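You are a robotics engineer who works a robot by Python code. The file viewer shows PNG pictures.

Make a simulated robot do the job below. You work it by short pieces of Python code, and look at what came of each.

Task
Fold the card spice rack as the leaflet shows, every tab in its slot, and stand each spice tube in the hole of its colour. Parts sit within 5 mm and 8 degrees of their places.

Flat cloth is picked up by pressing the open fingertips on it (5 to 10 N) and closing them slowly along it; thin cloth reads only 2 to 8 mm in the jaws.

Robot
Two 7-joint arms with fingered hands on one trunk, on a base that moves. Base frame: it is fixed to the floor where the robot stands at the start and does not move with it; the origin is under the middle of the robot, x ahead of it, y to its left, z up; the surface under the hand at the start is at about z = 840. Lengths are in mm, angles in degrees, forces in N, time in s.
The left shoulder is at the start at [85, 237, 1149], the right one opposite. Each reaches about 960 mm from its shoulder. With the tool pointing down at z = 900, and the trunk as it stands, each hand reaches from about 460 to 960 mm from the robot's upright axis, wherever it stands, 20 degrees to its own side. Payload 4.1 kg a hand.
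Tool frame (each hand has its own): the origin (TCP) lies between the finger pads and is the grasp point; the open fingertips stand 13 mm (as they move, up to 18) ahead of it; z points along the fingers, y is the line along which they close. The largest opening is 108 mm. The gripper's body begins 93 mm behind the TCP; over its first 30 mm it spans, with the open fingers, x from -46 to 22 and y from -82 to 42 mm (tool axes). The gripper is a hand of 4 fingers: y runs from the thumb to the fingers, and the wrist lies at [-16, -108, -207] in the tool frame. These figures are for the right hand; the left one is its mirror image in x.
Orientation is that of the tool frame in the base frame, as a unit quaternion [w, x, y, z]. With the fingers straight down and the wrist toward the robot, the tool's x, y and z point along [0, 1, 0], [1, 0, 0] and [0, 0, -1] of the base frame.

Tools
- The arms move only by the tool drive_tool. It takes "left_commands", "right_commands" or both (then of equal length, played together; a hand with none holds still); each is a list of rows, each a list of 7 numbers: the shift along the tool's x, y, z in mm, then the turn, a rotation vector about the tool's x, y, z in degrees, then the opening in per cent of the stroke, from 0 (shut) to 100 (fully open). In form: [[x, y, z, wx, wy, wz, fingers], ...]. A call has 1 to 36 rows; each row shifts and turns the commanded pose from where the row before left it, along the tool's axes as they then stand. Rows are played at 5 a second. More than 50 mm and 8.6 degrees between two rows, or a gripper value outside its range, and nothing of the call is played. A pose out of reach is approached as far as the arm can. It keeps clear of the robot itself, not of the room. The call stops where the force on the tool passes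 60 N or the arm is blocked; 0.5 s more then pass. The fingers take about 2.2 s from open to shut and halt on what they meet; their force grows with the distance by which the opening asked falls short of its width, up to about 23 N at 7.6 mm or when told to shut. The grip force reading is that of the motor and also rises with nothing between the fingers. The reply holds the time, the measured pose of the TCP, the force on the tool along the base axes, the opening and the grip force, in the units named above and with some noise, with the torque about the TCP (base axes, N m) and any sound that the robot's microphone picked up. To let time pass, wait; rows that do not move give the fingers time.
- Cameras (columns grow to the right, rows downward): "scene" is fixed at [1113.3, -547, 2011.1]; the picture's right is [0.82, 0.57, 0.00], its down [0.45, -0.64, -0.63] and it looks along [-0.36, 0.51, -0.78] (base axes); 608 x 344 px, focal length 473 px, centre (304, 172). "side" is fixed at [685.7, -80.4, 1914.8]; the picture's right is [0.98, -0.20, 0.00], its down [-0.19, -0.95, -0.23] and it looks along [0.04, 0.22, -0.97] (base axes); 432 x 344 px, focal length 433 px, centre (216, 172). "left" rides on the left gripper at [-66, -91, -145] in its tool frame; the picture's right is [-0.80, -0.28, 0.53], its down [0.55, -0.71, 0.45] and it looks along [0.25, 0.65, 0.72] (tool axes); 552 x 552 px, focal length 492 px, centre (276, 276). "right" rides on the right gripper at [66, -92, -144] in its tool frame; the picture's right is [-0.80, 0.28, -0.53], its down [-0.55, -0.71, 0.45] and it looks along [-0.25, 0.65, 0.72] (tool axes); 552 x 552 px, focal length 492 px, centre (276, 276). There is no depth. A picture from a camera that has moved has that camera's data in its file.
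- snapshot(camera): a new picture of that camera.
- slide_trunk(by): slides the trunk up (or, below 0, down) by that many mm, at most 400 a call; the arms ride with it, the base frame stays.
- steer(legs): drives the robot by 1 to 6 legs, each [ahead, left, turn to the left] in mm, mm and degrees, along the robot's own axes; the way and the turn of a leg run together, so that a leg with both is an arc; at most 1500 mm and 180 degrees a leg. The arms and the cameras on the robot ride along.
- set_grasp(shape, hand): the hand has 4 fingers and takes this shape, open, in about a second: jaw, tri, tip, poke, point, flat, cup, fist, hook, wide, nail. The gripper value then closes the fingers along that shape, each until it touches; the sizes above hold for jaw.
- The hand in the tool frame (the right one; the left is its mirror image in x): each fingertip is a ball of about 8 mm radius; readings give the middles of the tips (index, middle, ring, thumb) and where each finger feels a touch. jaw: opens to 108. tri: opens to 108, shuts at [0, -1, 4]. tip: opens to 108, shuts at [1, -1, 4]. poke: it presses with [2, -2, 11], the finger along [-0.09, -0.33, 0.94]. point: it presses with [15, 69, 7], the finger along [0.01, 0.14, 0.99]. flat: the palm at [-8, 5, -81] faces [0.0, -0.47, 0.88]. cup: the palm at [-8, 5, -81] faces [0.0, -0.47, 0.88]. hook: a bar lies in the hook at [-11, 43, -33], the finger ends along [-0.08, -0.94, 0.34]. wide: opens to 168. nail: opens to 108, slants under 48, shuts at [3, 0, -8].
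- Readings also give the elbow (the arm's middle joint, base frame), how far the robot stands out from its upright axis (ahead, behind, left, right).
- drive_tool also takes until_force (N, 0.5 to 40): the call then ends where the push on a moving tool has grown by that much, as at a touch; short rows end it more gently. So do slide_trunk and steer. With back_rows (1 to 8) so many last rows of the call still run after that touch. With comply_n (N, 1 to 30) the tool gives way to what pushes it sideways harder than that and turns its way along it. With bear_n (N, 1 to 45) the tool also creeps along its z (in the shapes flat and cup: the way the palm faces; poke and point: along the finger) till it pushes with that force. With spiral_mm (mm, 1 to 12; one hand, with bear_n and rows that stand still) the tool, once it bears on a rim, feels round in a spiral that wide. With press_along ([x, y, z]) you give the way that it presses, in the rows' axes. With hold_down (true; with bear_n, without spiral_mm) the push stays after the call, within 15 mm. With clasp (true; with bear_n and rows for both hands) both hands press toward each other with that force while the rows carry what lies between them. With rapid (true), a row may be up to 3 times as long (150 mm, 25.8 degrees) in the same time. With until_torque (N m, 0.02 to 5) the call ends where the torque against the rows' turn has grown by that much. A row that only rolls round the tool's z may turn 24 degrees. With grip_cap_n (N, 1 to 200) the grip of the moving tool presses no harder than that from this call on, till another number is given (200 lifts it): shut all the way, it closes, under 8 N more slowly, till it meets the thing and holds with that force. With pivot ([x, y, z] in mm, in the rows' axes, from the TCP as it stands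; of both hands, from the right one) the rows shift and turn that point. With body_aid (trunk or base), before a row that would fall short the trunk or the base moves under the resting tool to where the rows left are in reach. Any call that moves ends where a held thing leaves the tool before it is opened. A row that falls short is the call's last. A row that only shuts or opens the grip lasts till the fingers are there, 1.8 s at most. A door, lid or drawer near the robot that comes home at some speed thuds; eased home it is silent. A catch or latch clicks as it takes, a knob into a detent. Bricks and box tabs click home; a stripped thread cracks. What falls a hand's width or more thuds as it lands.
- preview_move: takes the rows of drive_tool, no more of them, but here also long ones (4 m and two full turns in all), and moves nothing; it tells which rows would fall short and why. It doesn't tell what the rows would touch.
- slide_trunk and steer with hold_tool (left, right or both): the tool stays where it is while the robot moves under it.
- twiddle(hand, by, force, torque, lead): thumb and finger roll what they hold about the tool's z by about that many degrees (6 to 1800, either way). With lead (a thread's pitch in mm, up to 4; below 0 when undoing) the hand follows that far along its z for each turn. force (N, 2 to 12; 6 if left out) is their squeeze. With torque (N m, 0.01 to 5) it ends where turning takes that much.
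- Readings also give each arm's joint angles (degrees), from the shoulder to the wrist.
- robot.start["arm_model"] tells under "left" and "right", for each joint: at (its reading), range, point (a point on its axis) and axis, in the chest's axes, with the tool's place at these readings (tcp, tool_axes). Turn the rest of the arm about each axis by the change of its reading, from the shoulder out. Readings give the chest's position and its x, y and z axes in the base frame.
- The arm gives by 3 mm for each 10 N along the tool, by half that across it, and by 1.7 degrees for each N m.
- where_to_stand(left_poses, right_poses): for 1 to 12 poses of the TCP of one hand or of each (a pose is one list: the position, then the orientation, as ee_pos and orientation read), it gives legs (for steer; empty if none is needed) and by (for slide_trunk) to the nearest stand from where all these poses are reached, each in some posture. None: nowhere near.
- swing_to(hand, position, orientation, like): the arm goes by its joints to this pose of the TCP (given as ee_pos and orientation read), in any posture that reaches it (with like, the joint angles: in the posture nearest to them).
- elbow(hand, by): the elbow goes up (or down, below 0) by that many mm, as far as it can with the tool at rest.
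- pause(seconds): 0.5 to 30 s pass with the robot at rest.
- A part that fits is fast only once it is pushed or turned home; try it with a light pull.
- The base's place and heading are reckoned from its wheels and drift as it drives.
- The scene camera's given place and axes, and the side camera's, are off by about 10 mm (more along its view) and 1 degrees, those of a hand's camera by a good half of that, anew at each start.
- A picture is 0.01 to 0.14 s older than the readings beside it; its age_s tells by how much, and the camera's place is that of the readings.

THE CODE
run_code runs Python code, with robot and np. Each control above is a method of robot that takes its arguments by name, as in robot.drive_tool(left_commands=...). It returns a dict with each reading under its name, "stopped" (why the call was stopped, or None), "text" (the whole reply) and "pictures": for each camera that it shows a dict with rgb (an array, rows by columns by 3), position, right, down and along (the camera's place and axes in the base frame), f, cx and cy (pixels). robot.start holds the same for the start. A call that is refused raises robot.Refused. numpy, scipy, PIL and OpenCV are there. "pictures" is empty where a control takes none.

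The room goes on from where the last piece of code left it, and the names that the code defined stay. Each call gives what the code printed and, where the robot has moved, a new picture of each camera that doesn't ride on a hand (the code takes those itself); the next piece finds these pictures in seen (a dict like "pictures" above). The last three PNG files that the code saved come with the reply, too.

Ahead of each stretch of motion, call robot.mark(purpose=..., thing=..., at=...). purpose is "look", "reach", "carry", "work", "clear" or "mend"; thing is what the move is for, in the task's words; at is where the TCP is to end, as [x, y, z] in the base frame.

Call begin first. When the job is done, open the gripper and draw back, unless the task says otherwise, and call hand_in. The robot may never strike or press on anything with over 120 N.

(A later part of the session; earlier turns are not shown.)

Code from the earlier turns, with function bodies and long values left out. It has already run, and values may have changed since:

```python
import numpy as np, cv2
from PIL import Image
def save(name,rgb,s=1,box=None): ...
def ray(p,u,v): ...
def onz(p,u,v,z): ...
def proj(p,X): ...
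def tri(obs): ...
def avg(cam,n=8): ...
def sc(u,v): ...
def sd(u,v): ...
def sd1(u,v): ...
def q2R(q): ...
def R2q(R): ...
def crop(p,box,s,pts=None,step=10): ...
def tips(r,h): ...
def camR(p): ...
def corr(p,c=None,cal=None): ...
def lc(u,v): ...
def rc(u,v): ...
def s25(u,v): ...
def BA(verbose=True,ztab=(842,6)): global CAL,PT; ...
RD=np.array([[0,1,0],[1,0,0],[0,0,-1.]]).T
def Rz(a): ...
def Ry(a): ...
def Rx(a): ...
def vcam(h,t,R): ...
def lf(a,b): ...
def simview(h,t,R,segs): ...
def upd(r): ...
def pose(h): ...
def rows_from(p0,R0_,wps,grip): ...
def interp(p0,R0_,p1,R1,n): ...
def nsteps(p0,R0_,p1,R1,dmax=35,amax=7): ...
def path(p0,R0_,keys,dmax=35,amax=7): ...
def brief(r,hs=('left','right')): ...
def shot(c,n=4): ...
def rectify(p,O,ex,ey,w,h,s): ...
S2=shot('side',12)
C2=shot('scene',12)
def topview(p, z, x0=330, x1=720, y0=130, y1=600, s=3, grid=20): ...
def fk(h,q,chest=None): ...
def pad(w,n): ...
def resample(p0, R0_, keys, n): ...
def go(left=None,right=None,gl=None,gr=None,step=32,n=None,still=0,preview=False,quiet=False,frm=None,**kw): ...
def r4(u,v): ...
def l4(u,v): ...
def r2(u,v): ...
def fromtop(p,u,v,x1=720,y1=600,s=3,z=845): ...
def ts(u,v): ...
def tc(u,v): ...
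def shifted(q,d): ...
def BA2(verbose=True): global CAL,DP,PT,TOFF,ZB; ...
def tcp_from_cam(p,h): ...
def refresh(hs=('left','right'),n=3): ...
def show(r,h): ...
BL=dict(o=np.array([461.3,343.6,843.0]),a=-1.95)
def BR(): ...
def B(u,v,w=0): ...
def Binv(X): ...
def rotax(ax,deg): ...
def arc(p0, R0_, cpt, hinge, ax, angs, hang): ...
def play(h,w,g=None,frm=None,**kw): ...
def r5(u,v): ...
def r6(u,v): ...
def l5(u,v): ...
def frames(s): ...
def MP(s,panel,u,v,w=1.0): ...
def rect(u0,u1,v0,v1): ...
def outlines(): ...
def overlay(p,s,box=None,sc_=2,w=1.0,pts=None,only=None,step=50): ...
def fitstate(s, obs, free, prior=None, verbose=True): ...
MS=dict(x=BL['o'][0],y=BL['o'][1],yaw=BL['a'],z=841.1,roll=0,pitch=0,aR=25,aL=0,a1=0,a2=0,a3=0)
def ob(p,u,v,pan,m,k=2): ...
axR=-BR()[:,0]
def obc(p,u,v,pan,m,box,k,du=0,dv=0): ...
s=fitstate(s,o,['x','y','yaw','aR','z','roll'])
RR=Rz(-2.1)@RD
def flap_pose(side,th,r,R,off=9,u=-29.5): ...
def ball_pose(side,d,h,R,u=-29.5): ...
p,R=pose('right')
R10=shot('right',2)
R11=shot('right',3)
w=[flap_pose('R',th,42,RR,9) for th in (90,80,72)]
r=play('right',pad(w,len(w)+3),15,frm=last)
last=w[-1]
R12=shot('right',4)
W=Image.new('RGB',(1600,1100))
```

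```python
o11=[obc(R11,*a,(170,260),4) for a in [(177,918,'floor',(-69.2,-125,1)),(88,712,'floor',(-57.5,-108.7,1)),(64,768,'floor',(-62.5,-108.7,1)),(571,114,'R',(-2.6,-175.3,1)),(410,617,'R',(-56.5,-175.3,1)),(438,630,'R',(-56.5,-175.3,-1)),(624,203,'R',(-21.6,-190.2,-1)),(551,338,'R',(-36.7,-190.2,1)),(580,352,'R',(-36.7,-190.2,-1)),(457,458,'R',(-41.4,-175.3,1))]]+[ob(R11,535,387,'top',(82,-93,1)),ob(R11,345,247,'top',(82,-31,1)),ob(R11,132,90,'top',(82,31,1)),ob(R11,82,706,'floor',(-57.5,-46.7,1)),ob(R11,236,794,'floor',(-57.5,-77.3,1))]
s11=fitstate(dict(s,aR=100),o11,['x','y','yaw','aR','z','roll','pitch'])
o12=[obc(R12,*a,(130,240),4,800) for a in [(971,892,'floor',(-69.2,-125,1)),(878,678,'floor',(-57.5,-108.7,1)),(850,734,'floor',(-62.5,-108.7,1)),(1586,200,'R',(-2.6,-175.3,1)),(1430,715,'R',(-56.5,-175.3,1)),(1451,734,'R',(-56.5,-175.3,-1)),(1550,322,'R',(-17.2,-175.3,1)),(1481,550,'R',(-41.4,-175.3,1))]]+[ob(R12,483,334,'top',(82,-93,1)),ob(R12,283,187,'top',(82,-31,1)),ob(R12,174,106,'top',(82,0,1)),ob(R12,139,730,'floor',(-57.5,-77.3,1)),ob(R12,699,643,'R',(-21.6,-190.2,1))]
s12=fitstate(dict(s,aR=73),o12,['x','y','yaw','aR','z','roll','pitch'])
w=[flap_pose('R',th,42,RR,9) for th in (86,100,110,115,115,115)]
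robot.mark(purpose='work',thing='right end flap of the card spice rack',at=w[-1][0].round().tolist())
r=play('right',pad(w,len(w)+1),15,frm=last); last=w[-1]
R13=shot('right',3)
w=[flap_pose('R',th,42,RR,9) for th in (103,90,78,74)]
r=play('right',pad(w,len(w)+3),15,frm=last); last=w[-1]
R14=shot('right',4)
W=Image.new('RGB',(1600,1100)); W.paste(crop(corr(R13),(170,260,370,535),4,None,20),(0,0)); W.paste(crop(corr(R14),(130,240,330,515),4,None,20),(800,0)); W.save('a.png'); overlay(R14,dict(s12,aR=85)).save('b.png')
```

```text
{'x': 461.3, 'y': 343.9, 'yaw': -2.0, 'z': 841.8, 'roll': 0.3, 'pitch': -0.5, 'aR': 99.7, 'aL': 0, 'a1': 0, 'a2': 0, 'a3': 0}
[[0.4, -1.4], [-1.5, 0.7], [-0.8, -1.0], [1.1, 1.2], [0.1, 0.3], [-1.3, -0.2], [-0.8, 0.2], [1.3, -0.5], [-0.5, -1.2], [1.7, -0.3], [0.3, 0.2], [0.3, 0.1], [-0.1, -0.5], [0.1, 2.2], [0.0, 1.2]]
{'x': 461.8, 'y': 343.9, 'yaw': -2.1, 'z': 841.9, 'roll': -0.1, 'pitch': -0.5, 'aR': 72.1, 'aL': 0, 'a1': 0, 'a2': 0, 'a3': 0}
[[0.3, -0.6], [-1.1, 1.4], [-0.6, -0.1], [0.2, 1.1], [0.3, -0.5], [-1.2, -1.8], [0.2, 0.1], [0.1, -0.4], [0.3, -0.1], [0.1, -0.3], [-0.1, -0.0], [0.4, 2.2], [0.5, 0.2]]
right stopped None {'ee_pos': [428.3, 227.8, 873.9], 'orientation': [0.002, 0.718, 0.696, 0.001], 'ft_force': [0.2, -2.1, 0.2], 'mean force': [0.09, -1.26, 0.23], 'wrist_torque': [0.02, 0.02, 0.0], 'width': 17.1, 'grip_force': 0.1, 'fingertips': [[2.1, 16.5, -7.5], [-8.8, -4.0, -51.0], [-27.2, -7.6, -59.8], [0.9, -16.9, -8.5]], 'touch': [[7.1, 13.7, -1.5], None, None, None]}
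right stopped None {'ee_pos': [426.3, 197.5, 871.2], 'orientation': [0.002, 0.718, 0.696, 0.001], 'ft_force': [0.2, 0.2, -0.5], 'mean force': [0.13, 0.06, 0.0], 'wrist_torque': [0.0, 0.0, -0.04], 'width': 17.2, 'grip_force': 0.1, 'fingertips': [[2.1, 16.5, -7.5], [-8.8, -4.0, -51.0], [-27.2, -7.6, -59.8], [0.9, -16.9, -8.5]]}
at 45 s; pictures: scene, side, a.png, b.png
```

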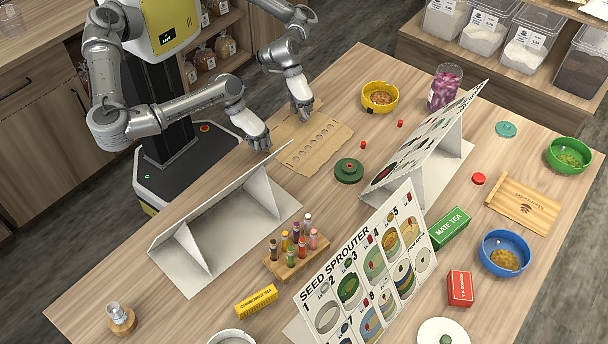

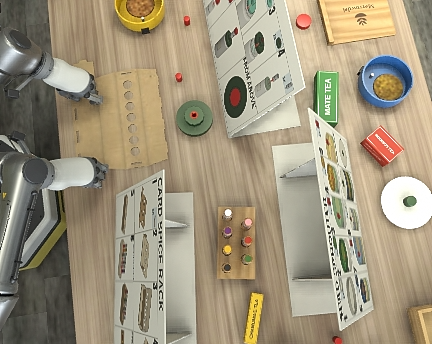

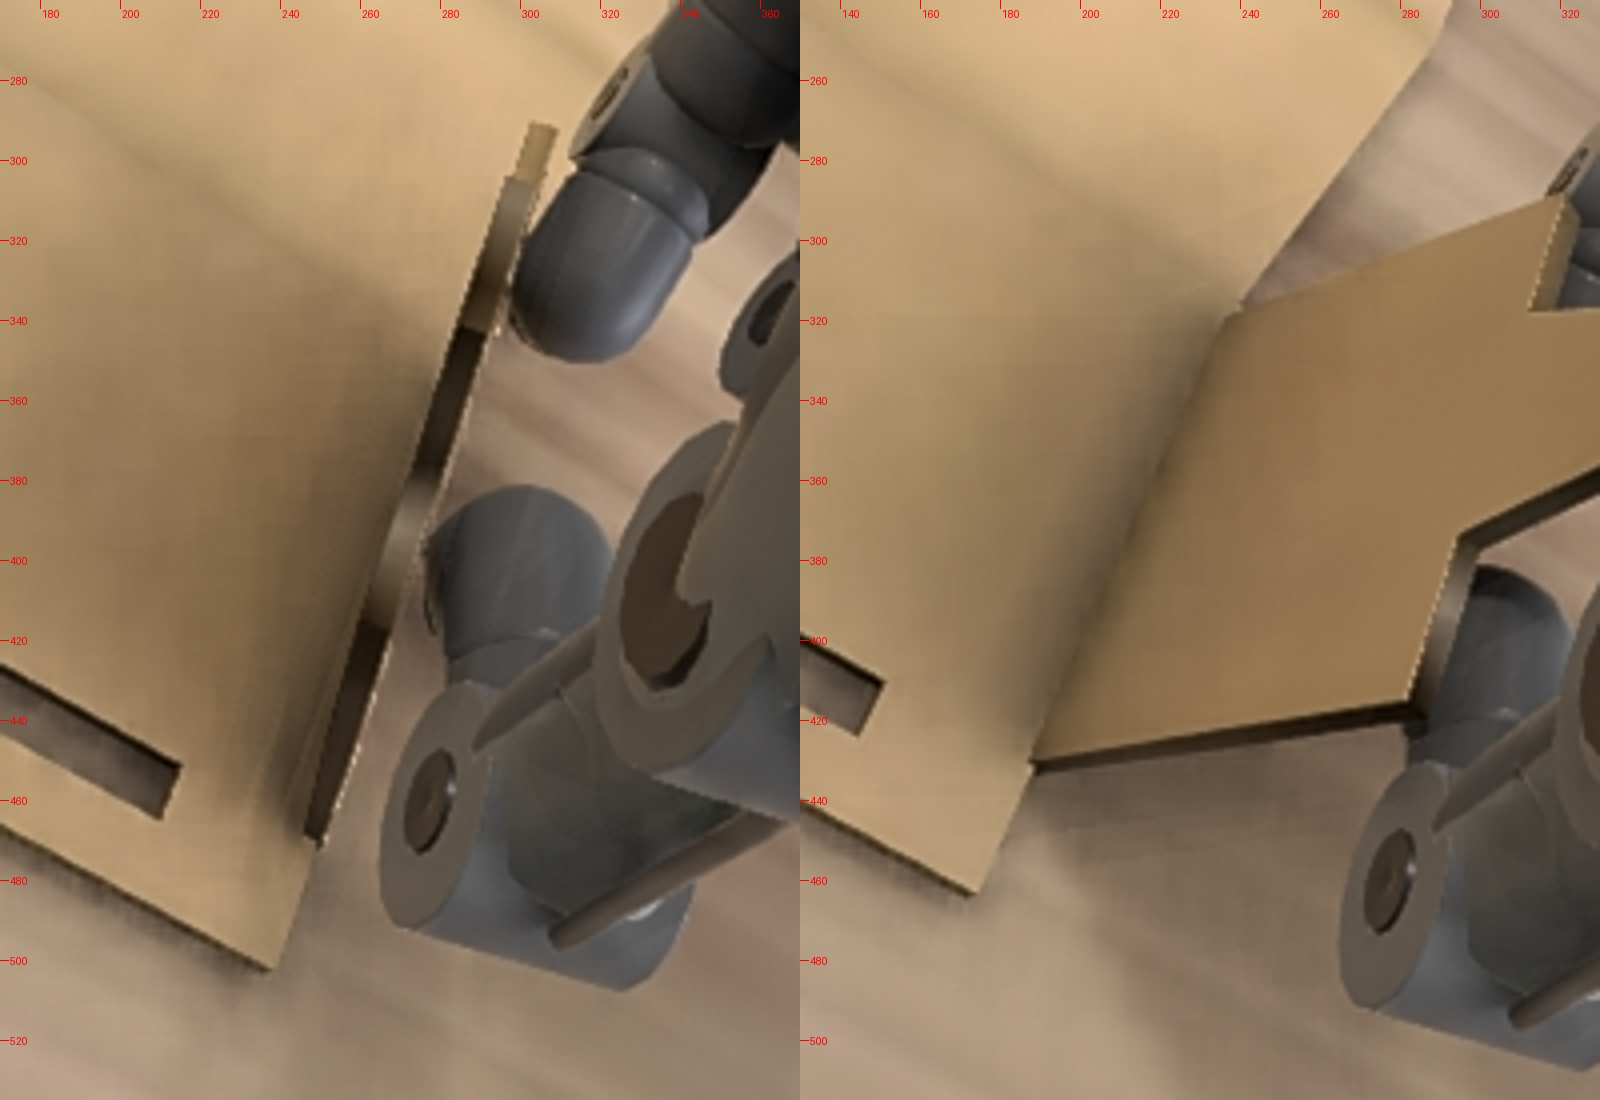

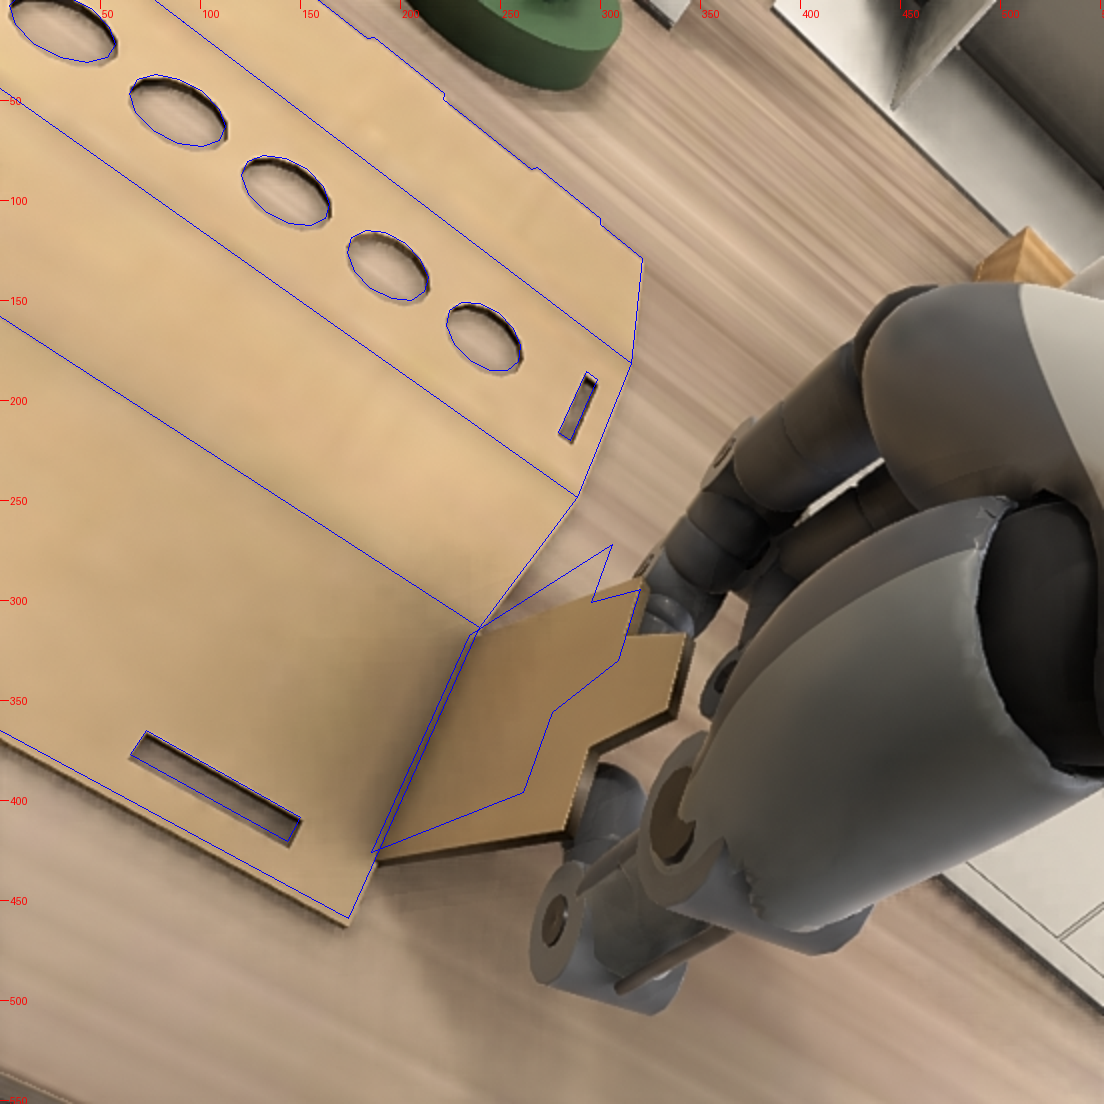

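```python
h_=0.8
o13=[obc(R13,*a,(170,260),4) for a in [(273,967,'floor',(-69.2,-125,h_)),(182,764,'floor',(-57.5,-108.7,h_)),(163,821,'floor',(-62.5,-108.7,h_)),(530,121,'R',(-2.6,-175.3,h_)),(558,130,'R',(-2.6,-175.3,-h_)),(361,620,'R',(-56.5,-175.3,h_)),(391,630,'R',(-56.5,-175.3,-h_)),(456,325,'R',(-36.7,-190.2,h_)),(488,335,'R',(-36.7,-190.2,-h_)),(506,175,'R',(-21.6,-190.2,h_))]]
s13=fitstate(dict(s12,aR=115),o13,['x','y','yaw','aR','z'],prior=dict(yaw=(-2.1,0.1)))
o14=[obc(R14,*a,(130,240),4,800) for a in [(977,892,'floor',(-69.2,-125,h_)),(886,680,'floor',(-57.5,-108.7,h_)),(859,737,'floor',(-62.5,-108.7,h_)),(1562,192,'R',(-2.6,-175.3,h_)),(1406,701,'R',(-56.5,-175.3,h_)),(1428,720,'R',(-56.5,-175.3,-h_)),(1529,311,'R',(-17.2,-175.3,h_)),(1458,538,'R',(-41.4,-175.3,h_))]]+[ob(R14,485,336,'top',(82,-93,h_)),ob(R14,286,190,'top',(82,-31,h_)),ob(R14,178,110,'top',(82,0,h_)),ob(R14,145,732,'floor',(-57.5,-77.3,h_)),ob(R14,684,633,'R',(-21.6,-190.2,h_))]
s14=fitstate(dict(s12,aR=76),o14,['x','y','yaw','aR','z','roll','pitch'])
```

```text
{'x': 461.5, 'y': 342.5, 'yaw': -2.1, 'z': 841.6, 'roll': -0.1, 'pitch': -0.5, 'aR': 115.4, 'aL': 0, 'a1': 0, 'a2': 0, 'a3': 0}
[[1.2, 0.1], [-0.5, 1.7], [-0.7, -0.1], [1.5, 1.1], [-1.6, 0.2], [0.8, 0.0], [-2.0, -0.8], [1.1, -1.0], [-2.1, -1.9], [0.9, 1.4]]
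{'x': 460.4, 'y': 343.5, 'yaw': -1.8, 'z': 842.5, 'roll': 0.1, 'pitch': -1.0, 'aR': 75.9, 'aL': 0, 'a1': 0, 'a2': 0, 'a3': 0}
[[0.4, -0.6], [-1.2, 1.7], [-0.7, -0.2], [1.3, 0.4], [0.0, -0.4], [-2.2, -2.5], [0.2, 0.0], [0.0, -0.5], [0.1, 0.2], [0.1, -0.1], [-0.3, -0.2], [0.7, 2.8], [0.5, 0.8]]
at 45 s; pictures: none, as the robot has not moved
```

```python
w=[flap_pose('R',th,42,RR,9) for th in (88,103,116,124,127.5,127.5,127.5)]
robot.mark(purpose='work',thing='right end flap of the card spice rack',at=w[-1][0].round().tolist())
r=play('right',pad(w,len(w)+1),15,frm=last); last=w[-1]
R15=shot('right',3)
w=[flap_pose('R',th,42,RR,9) for th in (114,100,88,79)]
r=play('right',pad(w,len(w)+3),15,frm=last); last=w[-1]
R16=shot('right',4)
W=Image.new('RGB',(1600,1100)); W.paste(crop(corr(R15),(170,260,370,535),4,None,20),(0,0)); W.paste(crop(corr(R16),(140,240,340,515),4,None,20),(800,0)); W.save('a.png'); overlay(R16,dict(s14,aR=87)).save('b.png')
```

```text
right stopped None {'ee_pos': [426.1, 234.3, 872.4], 'orientation': [0.001, 0.718, 0.696, 0.001], 'ft_force': [0.2, -1.3, 0.7], 'mean force': [-0.08, -2.01, 0.57], 'wrist_torque': [0.02, -0.01, 0.0], 'width': 17.4, 'grip_force': 0.1, 'fingertips': [[2.1, 16.5, -7.5], [-8.8, -4.0, -51.0], [-27.2, -7.6, -59.8], [0.9, -16.9, -8.5]], 'touch': [[6.2, 13.4, 1.5], None, None, None]}
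right stopped None {'ee_pos': [427.2, 200.4, 872.8], 'orientation': [0.002, 0.718, 0.696, 0.001], 'ft_force': [0.0, 0.1, -0.2], 'mean force': [0.09, 0.22, 0.02], 'wrist_torque': [-0.01, 0.0, 0.0], 'width': 17.4, 'grip_force': 0.2, 'fingertips': [[2.1, 16.5, -7.5], [-8.8, -4.0, -51.0], [-27.2, -7.6, -59.8], [0.9, -16.9, -8.5]]}
at 49 s; pictures: scene, side, a.png, b.png
```

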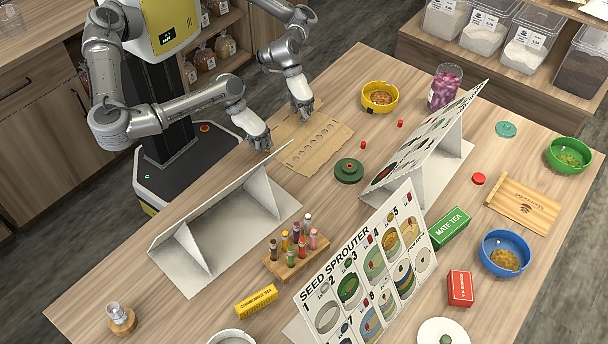

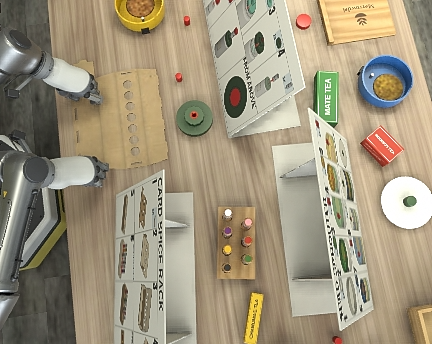

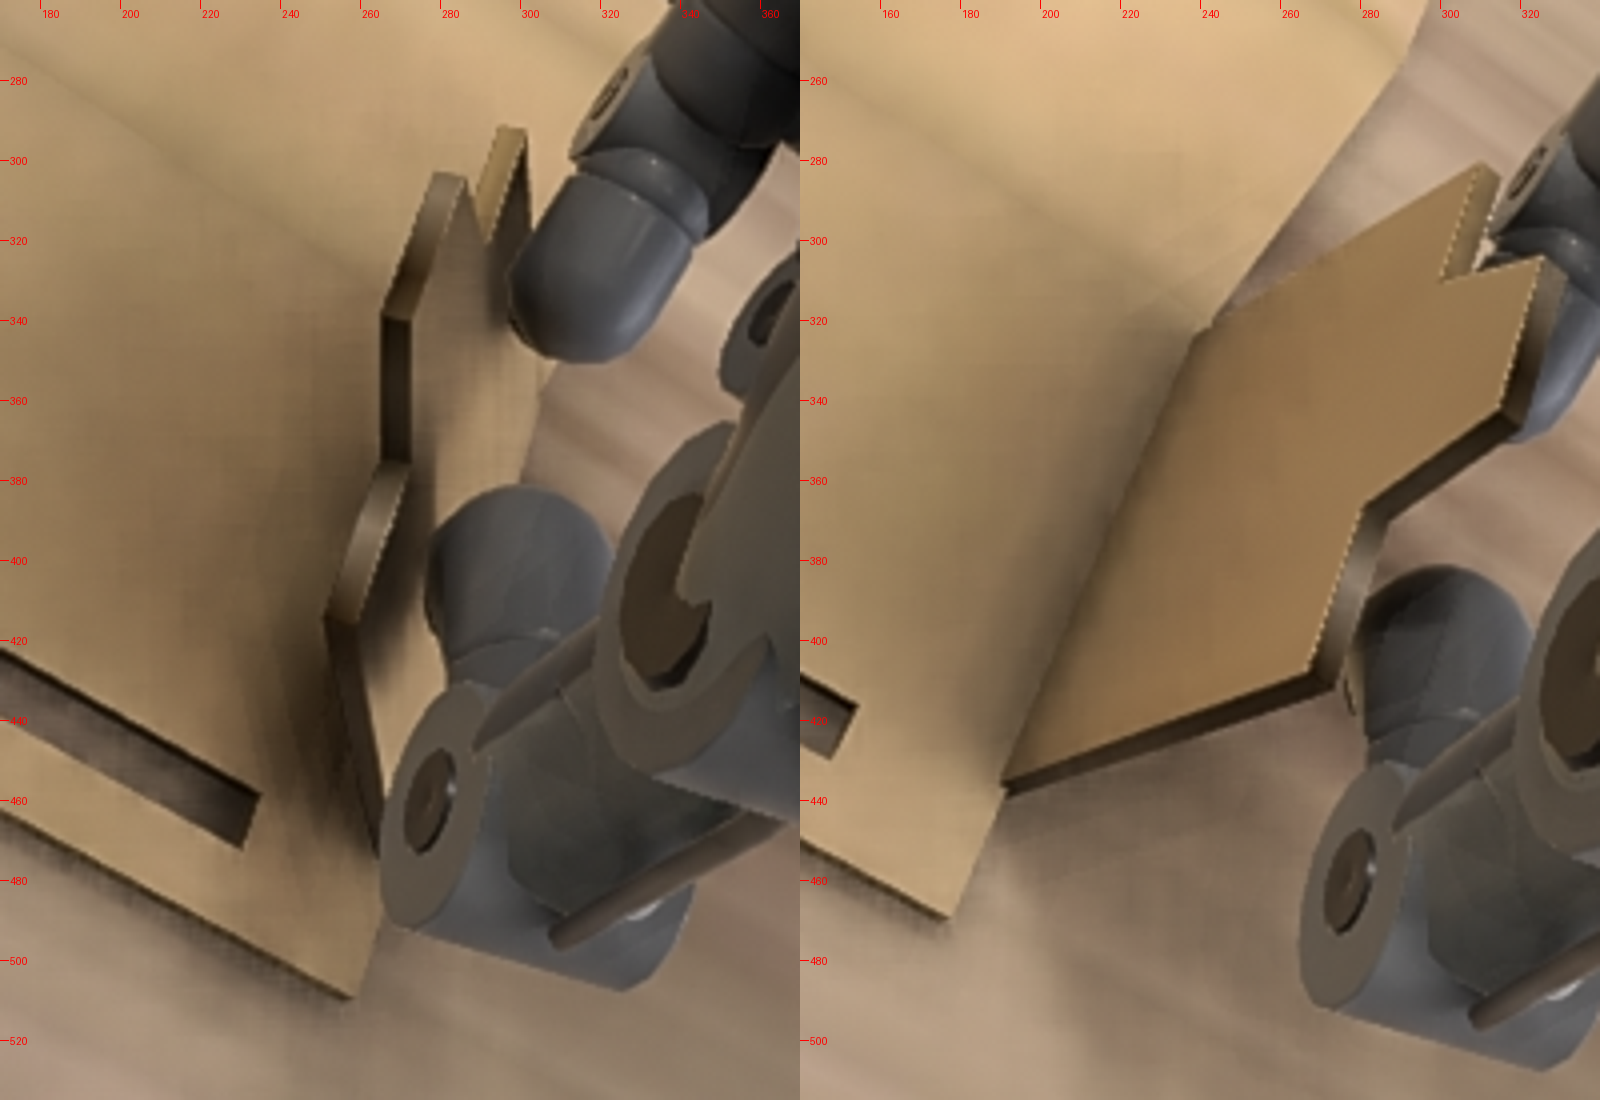

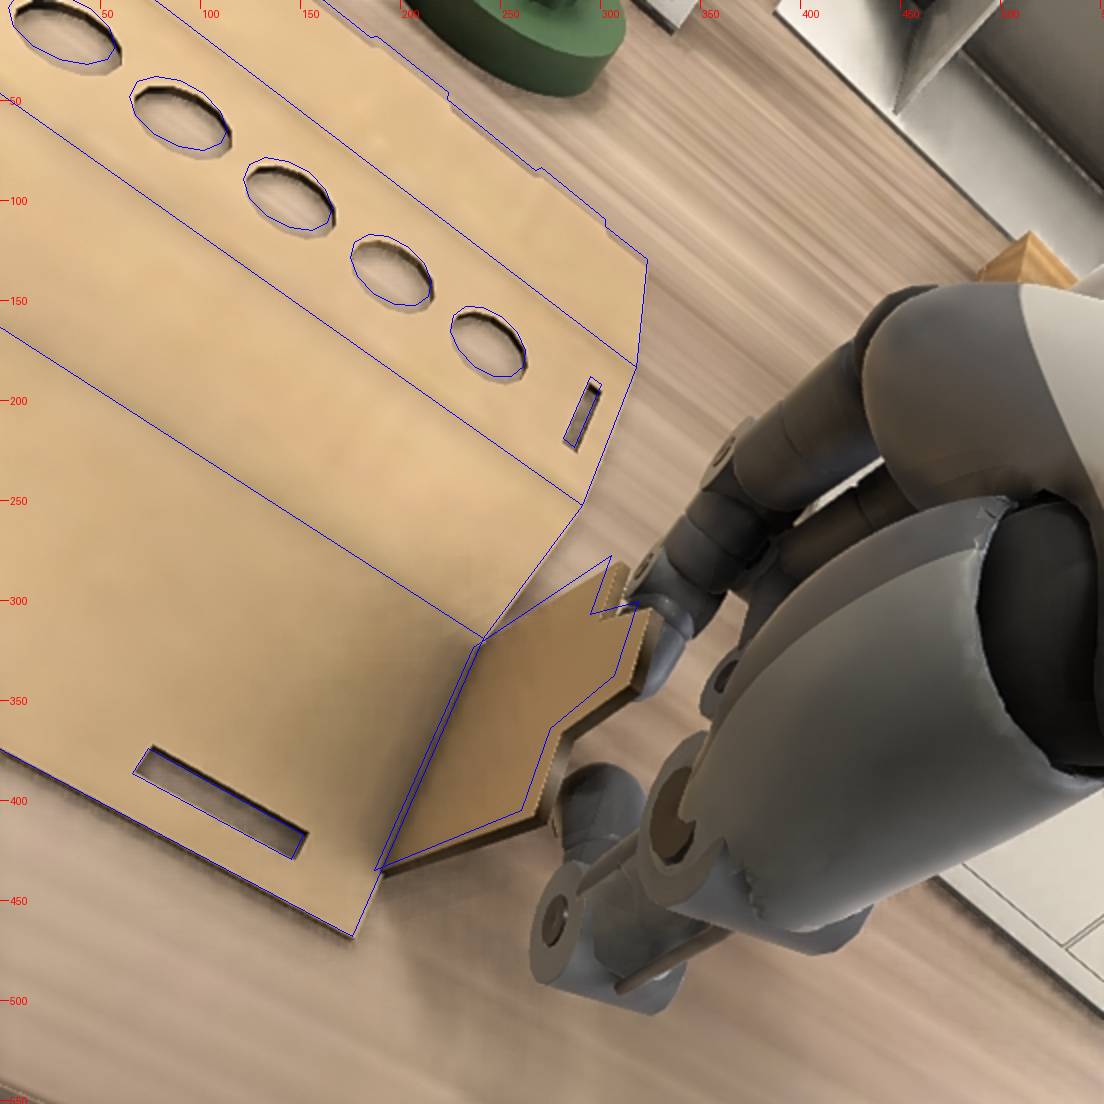

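```python
h_=0.9
PRI=dict(roll=(0,0.15),pitch=(0,0.15),yaw=(-2.05,0.15))
o15=[obc(R15,*a,(170,260),4) for a in [(355,996,'floor',(-69.2,-125,h_)),(262,793,'floor',(-57.5,-108.7,h_)),(244,850,'floor',(-62.5,-108.7,h_)),(499,125,'R',(-2.6,-175.3,h_)),(527,130,'R',(-2.6,-175.3,-h_)),(324,618,'R',(-56.5,-175.3,h_)),(356,625,'R',(-56.5,-175.3,-h_)),(381,314,'R',(-36.7,-190.2,h_)),(412,321,'R',(-36.7,-190.2,-h_)),(434,171,'R',(-21.6,-190.2,h_)),(466,176,'R',(-21.6,-190.2,-h_))]]
s15=fitstate(dict(s12,aR=128),o15,['x','y','yaw','aR','z','roll','pitch'],prior=PRI)
o16=[obc(R16,*a,(140,240),4,800) for a in [(951,916,'floor',(-69.2,-125,h_)),(859,704,'floor',(-57.5,-108.7,h_)),(832,760,'floor',(-62.5,-108.7,h_)),(1478,161,'R',(-2.6,-175.3,h_)),(1307,671,'R',(-56.5,-175.3,h_)),(1335,688,'R',(-56.5,-175.3,-h_)),(1440,283,'R',(-17.2,-175.3,h_)),(1364,505,'R',(-41.4,-175.3,h_)),(1541,257,'R',(-21.6,-190.2,h_)),(1500,410,'R',(-36.7,-190.2,h_)),(1525,427,'R',(-36.7,-190.2,-h_))]]+[ob(R16,490,346,'top',(82,-93,h_)),ob(R16,290,201,'top',(82,-31,h_)),ob(R16,183,121,'top',(82,0,h_)),ob(R16,152,745,'floor',(-57.5,-77.3,h_))]
s16=fitstate(dict(s12,aR=85),o16,['x','y','yaw','aR','z','roll','pitch'],prior=PRI)
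```

```text
{'x': 461.4, 'y': 343.5, 'yaw': -2.0, 'z': 842.4, 'roll': 0.0, 'pitch': -0.1, 'aR': 127.8, 'aL': 0, 'a1': 0, 'a2': 0, 'a3': 0}
[[1.0, 0.4], [-0.7, 1.9], [-0.7, 0.2], [1.3, 1.1], [-1.3, 0.6], [1.7, -0.7], [-1.0, -1.2], [1.7, -0.9], [-0.8, -1.6], [1.4, 0.6], [-1.6, 0.2]]
{'x': 461.1, 'y': 342.8, 'yaw': -2.0, 'z': 841.5, 'roll': 0.0, 'pitch': -0.4, 'aR': 84.8, 'aL': 0, 'a1': 0, 'a2': 0, 'a3': 0}
[[-0.0, -0.5], [-1.4, 1.5], [-1.0, -0.0], [1.2, 1.0], [0.9, -0.2], [-1.7, -1.5], [0.7, -0.3], [0.6, 0.4], [0.8, 0.7], [0.1, -1.2], [-1.9, -2.3], [-0.6, 0.6], [0.5, 0.0], [-0.1, 0.1], [0.2, 2.0]]
at 49 s; pictures: none, as the robot has not moved
```

```python
w=[flap_pose('R',th,42,RR,9) for th in (94,109,122,130,133.8,133.8,133.8)]
robot.mark(purpose='work',thing='right end flap of the card spice rack',at=w[-1][0].round().tolist())
r=play('right',pad(w,len(w)+1),15,frm=last); last=w[-1]
R17=shot('right',3)
w=[flap_pose('R',th,42,RR,9) for th in (120,106,93,82)]
r=play('right',pad(w,len(w)+2),15,frm=last); last=w[-1]
R18=shot('right',4)
W=Image.new('RGB',(1600,1100)); W.paste(crop(corr(R17),(170,260,370,535),4,None,20),(0,0)); W.paste(crop(corr(R18),(140,240,340,515),4,None,20),(800,0)); W.save('a.png'); overlay(R18,dict(s16,aR=90),w=0.7).save('b.png')
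```

```text
right stopped None {'ee_pos': [429.2, 238.9, 868.4], 'orientation': [0.001, 0.718, 0.696, 0.001], 'ft_force': [-0.8, -2.0, 1.2], 'mean force': [0.04, -2.06, 1.14], 'wrist_torque': [-0.03, 0.0, -0.03], 'width': 17.5, 'grip_force': 0.0, 'fingertips': [[2.1, 16.5, -7.5], [-8.8, -4.0, -51.0], [-27.2, -7.6, -59.8], [0.9, -16.9, -8.5]], 'touch': [[6.3, 12.6, 0.4], None, None, None]}
right stopped None {'ee_pos': [428.4, 202.1, 871.6], 'orientation': [0.001, 0.718, 0.696, 0.0], 'ft_force': [0.8, 0.2, 0.1], 'mean force': [0.0, -0.65, 0.29], 'wrist_torque': [-0.01, -0.02, 0.01], 'width': 17.7, 'grip_force': 0.0, 'fingertips': [[1.6, 16.5, -8.2], [-8.8, -4.0, -51.0], [-27.2, -7.6, -59.8], [0.9, -16.9, -8.5]]}
at 52 s; pictures: scene, side, a.png, b.png
```

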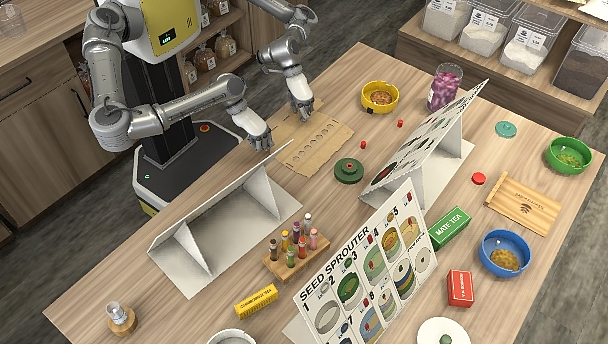

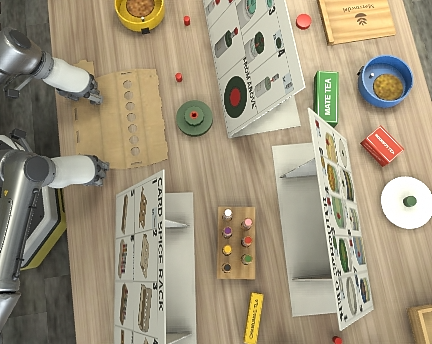

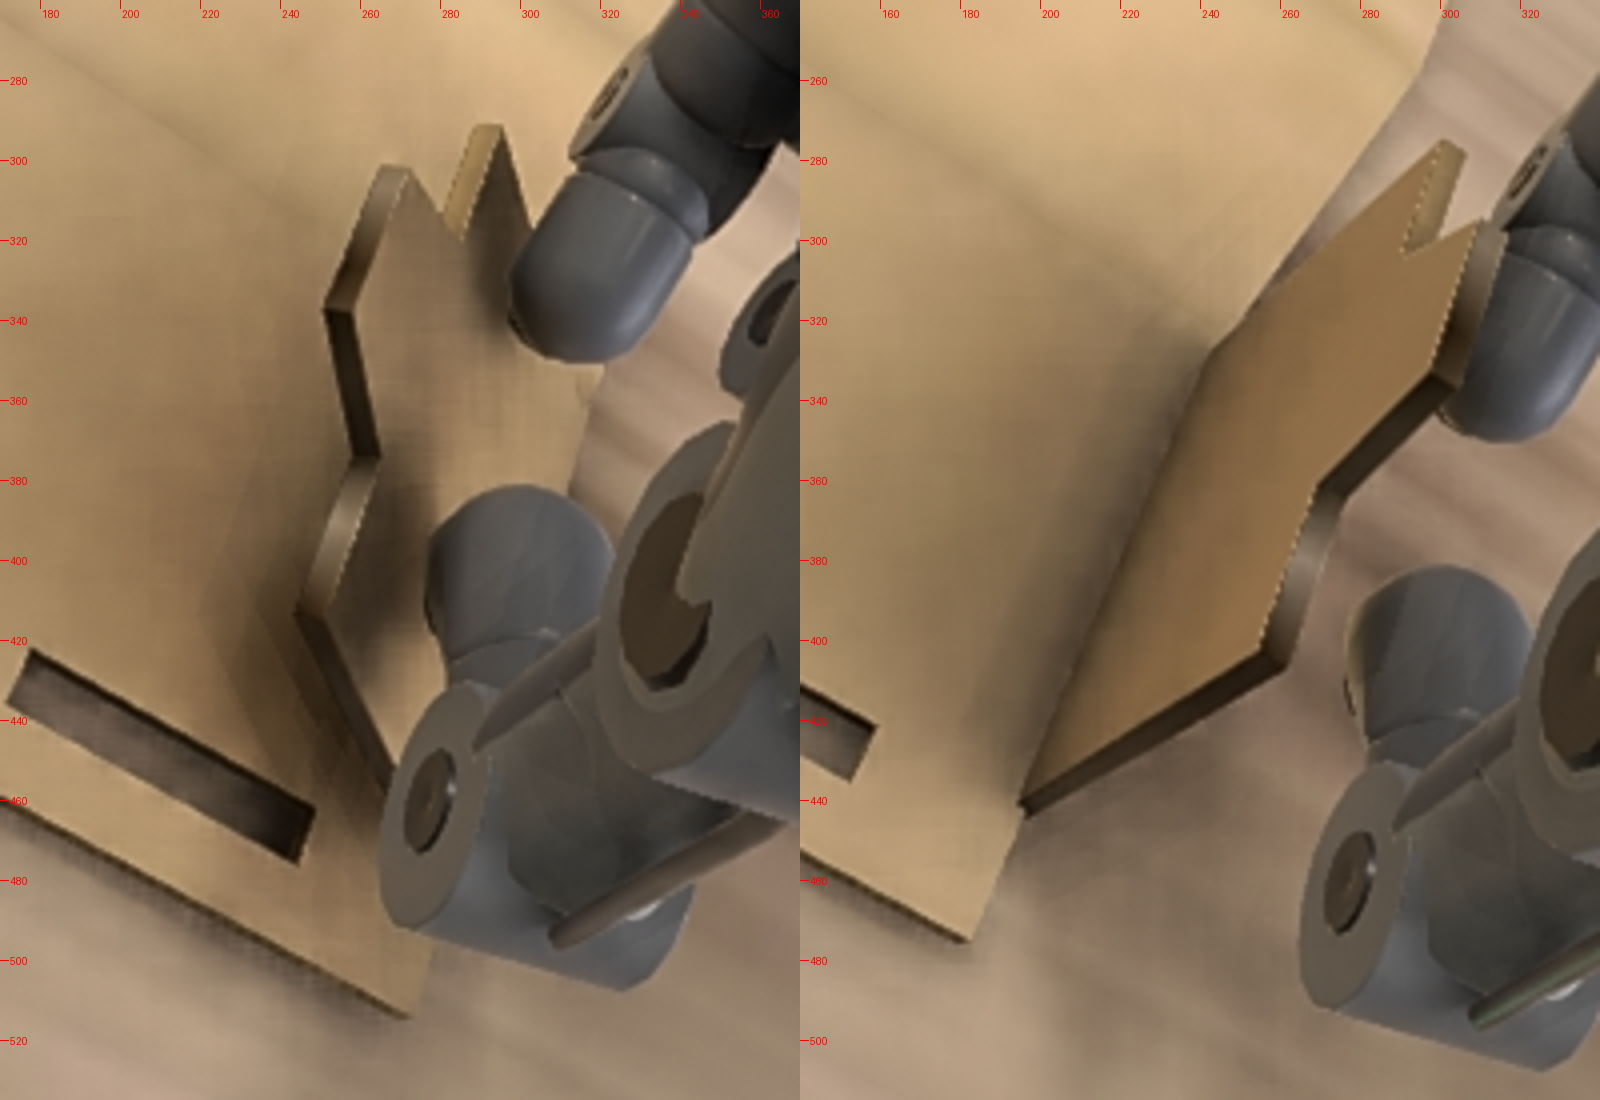

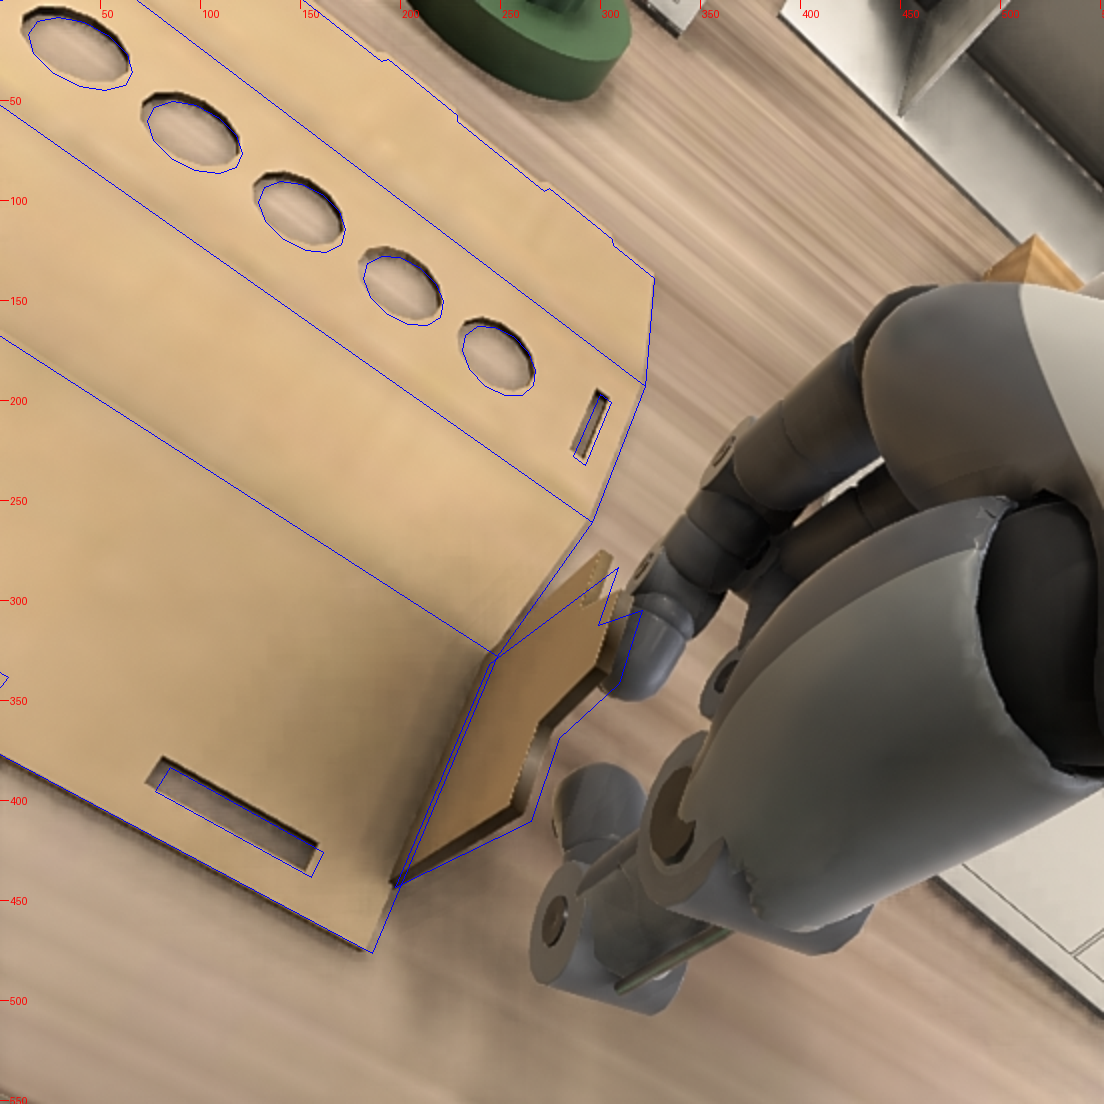

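```python
h_=0.72
o17=[obc(R17,*a,(170,260),4) for a in [(412,1017,'floor',(-69.2,-125,h_)),(316,807,'floor',(-57.5,-108.7,h_)),(299,866,'floor',(-62.5,-108.7,h_)),(31,648,'floor',(-57.5,-77.3,h_)),(7,702,'floor',(-62.5,-77.3,h_)),(474,123,'R',(-2.6,-175.3,h_)),(501,125,'R',(-2.6,-175.3,-h_)),(294,613,'R',(-56.5,-175.3,h_)),(325,617,'R',(-56.5,-175.3,-h_)),(324,309,'R',(-36.7,-190.2,h_)),(354,313,'R',(-36.7,-190.2,-h_)),(381,163,'R',(-21.6,-190.2,h_)),(410,167,'R',(-21.6,-190.2,-h_))]]
s17=fitstate(dict(s12,aR=134),o17,['x','y','yaw','aR','z','roll','pitch'],prior=PRI)
o18=[obc(R18,*a,(140,240),4,800) for a in [(972,940,'floor',(-69.2,-125,h_)),(879,723,'floor',(-57.5,-108.7,h_)),(852,782,'floor',(-62.5,-108.7,h_)),(1443,138,'R',(-2.6,-175.3,h_)),(1467,153,'R',(-2.6,-175.3,-h_)),(1259,652,'R',(-56.5,-175.3,h_)),(1286,668,'R',(-56.5,-175.3,-h_)),(1403,254,'R',(-17.2,-175.3,h_)),(1318,485,'R',(-41.4,-175.3,h_)),(1480,218,'R',(-21.6,-190.2,h_)),(1508,234,'R',(-21.6,-190.2,-h_)),(1429,373,'R',(-36.7,-190.2,h_)),(1458,389,'R',(-36.7,-190.2,-h_))]]+[ob(R18,495,353,'top',(82,-93,h_)),ob(R18,297,208,'top',(82,-31,h_)),ob(R18,190,129,'top',(82,0,h_)),ob(R18,163,756,'floor',(-57.5,-77.3,h_)),ob(R18,596,388,'top',(96,-123,h_)),ob(R18,582,458,'top',(68.2,-127,h_))]
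s18=fitstate(dict(s12,aR=90),o18,['x','y','yaw','aR','z','roll','pitch'],prior=PRI)
S19=shot('side',6); C19=shot('scene',6)
W=Image.new('RGB',(1500,800)); W.paste(overlay(S2,MS|dict(aR=0),(62,52,110,95),15,step=10),(0,0)); W.paste(overlay(C2,MS|dict(aR=0),(292,88,335,125),16,step=10),(760,0)); W.save('a.png')
```

```text
{'x': 461.2, 'y': 343.8, 'yaw': -2.0, 'z': 842.4, 'roll': 0.0, 'pitch': -0.1, 'aR': 137.1, 'aL': 0, 'a1': 0, 'a2': 0, 'a3': 0}
[[0.7, -0.6], [-0.8, 1.9], [-0.9, -0.1], [0.1, 2.2], [0.3, 1.3], [2.0, 0.6], [-1.3, 0.3], [2.3, -0.5], [-1.4, -0.9], [2.3, -1.8], [-1.2, -2.4], [1.7, 0.7], [-1.7, -0.0]]
{'x': 461.0, 'y': 344.8, 'yaw': -2.0, 'z': 842.7, 'roll': 0.0, 'pitch': -0.3, 'aR': 92.7, 'aL': 0, 'a1': 0, 'a2': 0, 'a3': 0}
[[0.0, -0.9], [-1.4, 2.2], [-0.8, -0.0], [1.1, 1.3], [-1.7, -0.4], [1.4, -0.2], [-1.4, -2.0], [0.6, 1.6], [1.5, 0.3], [1.2, 1.0], [-2.2, -0.7], [1.9, -1.3], [-1.5, -2.9], [0.3, 0.4], [0.3, 0.2], [-0.2, -0.1], [-0.3, 2.1], [0.4, 0.1], [-0.1, 0.3]]
at 52 s; pictures: a.png
```

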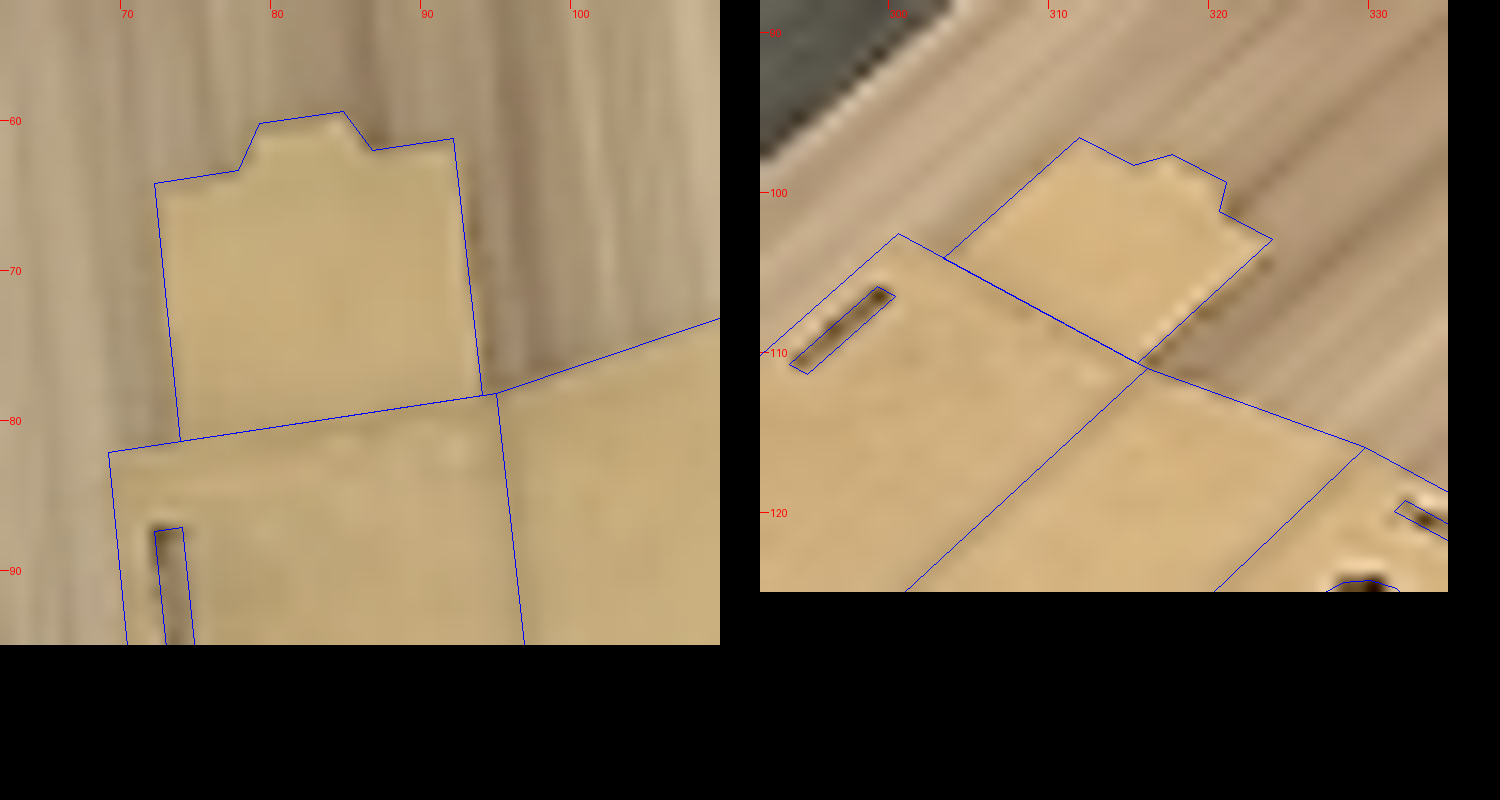

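```python
HT=1.15
w=[ball_pose('R',17,55,RR),ball_pose('R',15,72,RR),ball_pose('R',8,81,RR),ball_pose('R',-8,82,RR),ball_pose('R',-16,76,RR),ball_pose('R',-17,64,RR),ball_pose('R',-17,58,RR)]
robot.mark(purpose='reach',thing='right end flap of the card spice rack',at=w[-1][0].round().tolist())
r=play('right',pad(w,len(w)+1),[10,5,0,0,0,0,0,0],frm=last); last=w[-1]
R19=shot('right',4)
overlay(R19,s18,w=HT,pts=tips(r,'right')[[0,3]]).save('b.png')
```

```text
right stopped None {'ee_pos': [427.1, 235.6, 890.7], 'orientation': [0.002, 0.718, 0.696, 0.001], 'ft_force': [0.5, -0.4, -1.1], 'wrist_torque': [0.02, 0.0, 0.0], 'width': 0.0, 'grip_force': 5.0, 'fingertips': [[4.0, 5.8, -7.2], [-9.2, -4.2, -59.7], [-27.0, -6.6, -68.0], [1.7, -5.9, -9.6]]}
at 54 s; pictures: scene, side, b.png
```

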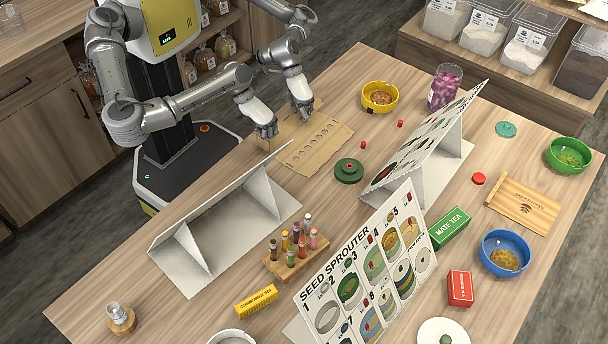

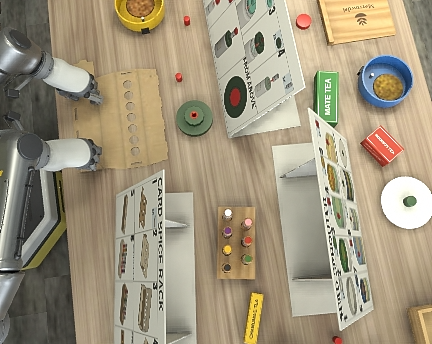

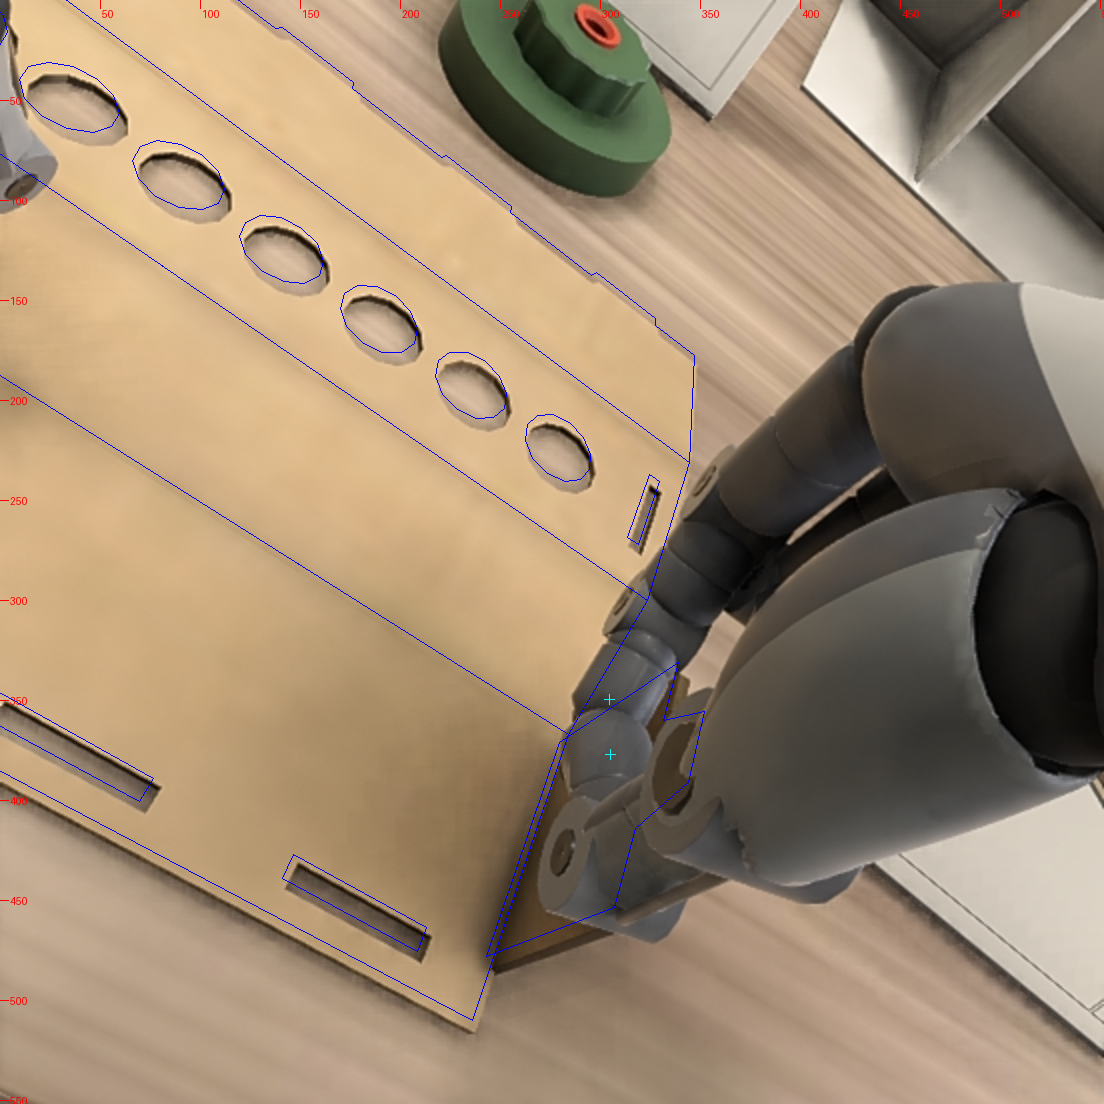

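```python
crop(corr(R19),(190,310,390,530),6,None,20).save('a.png')
```

```text
at 54 s; pictures: a.png
```

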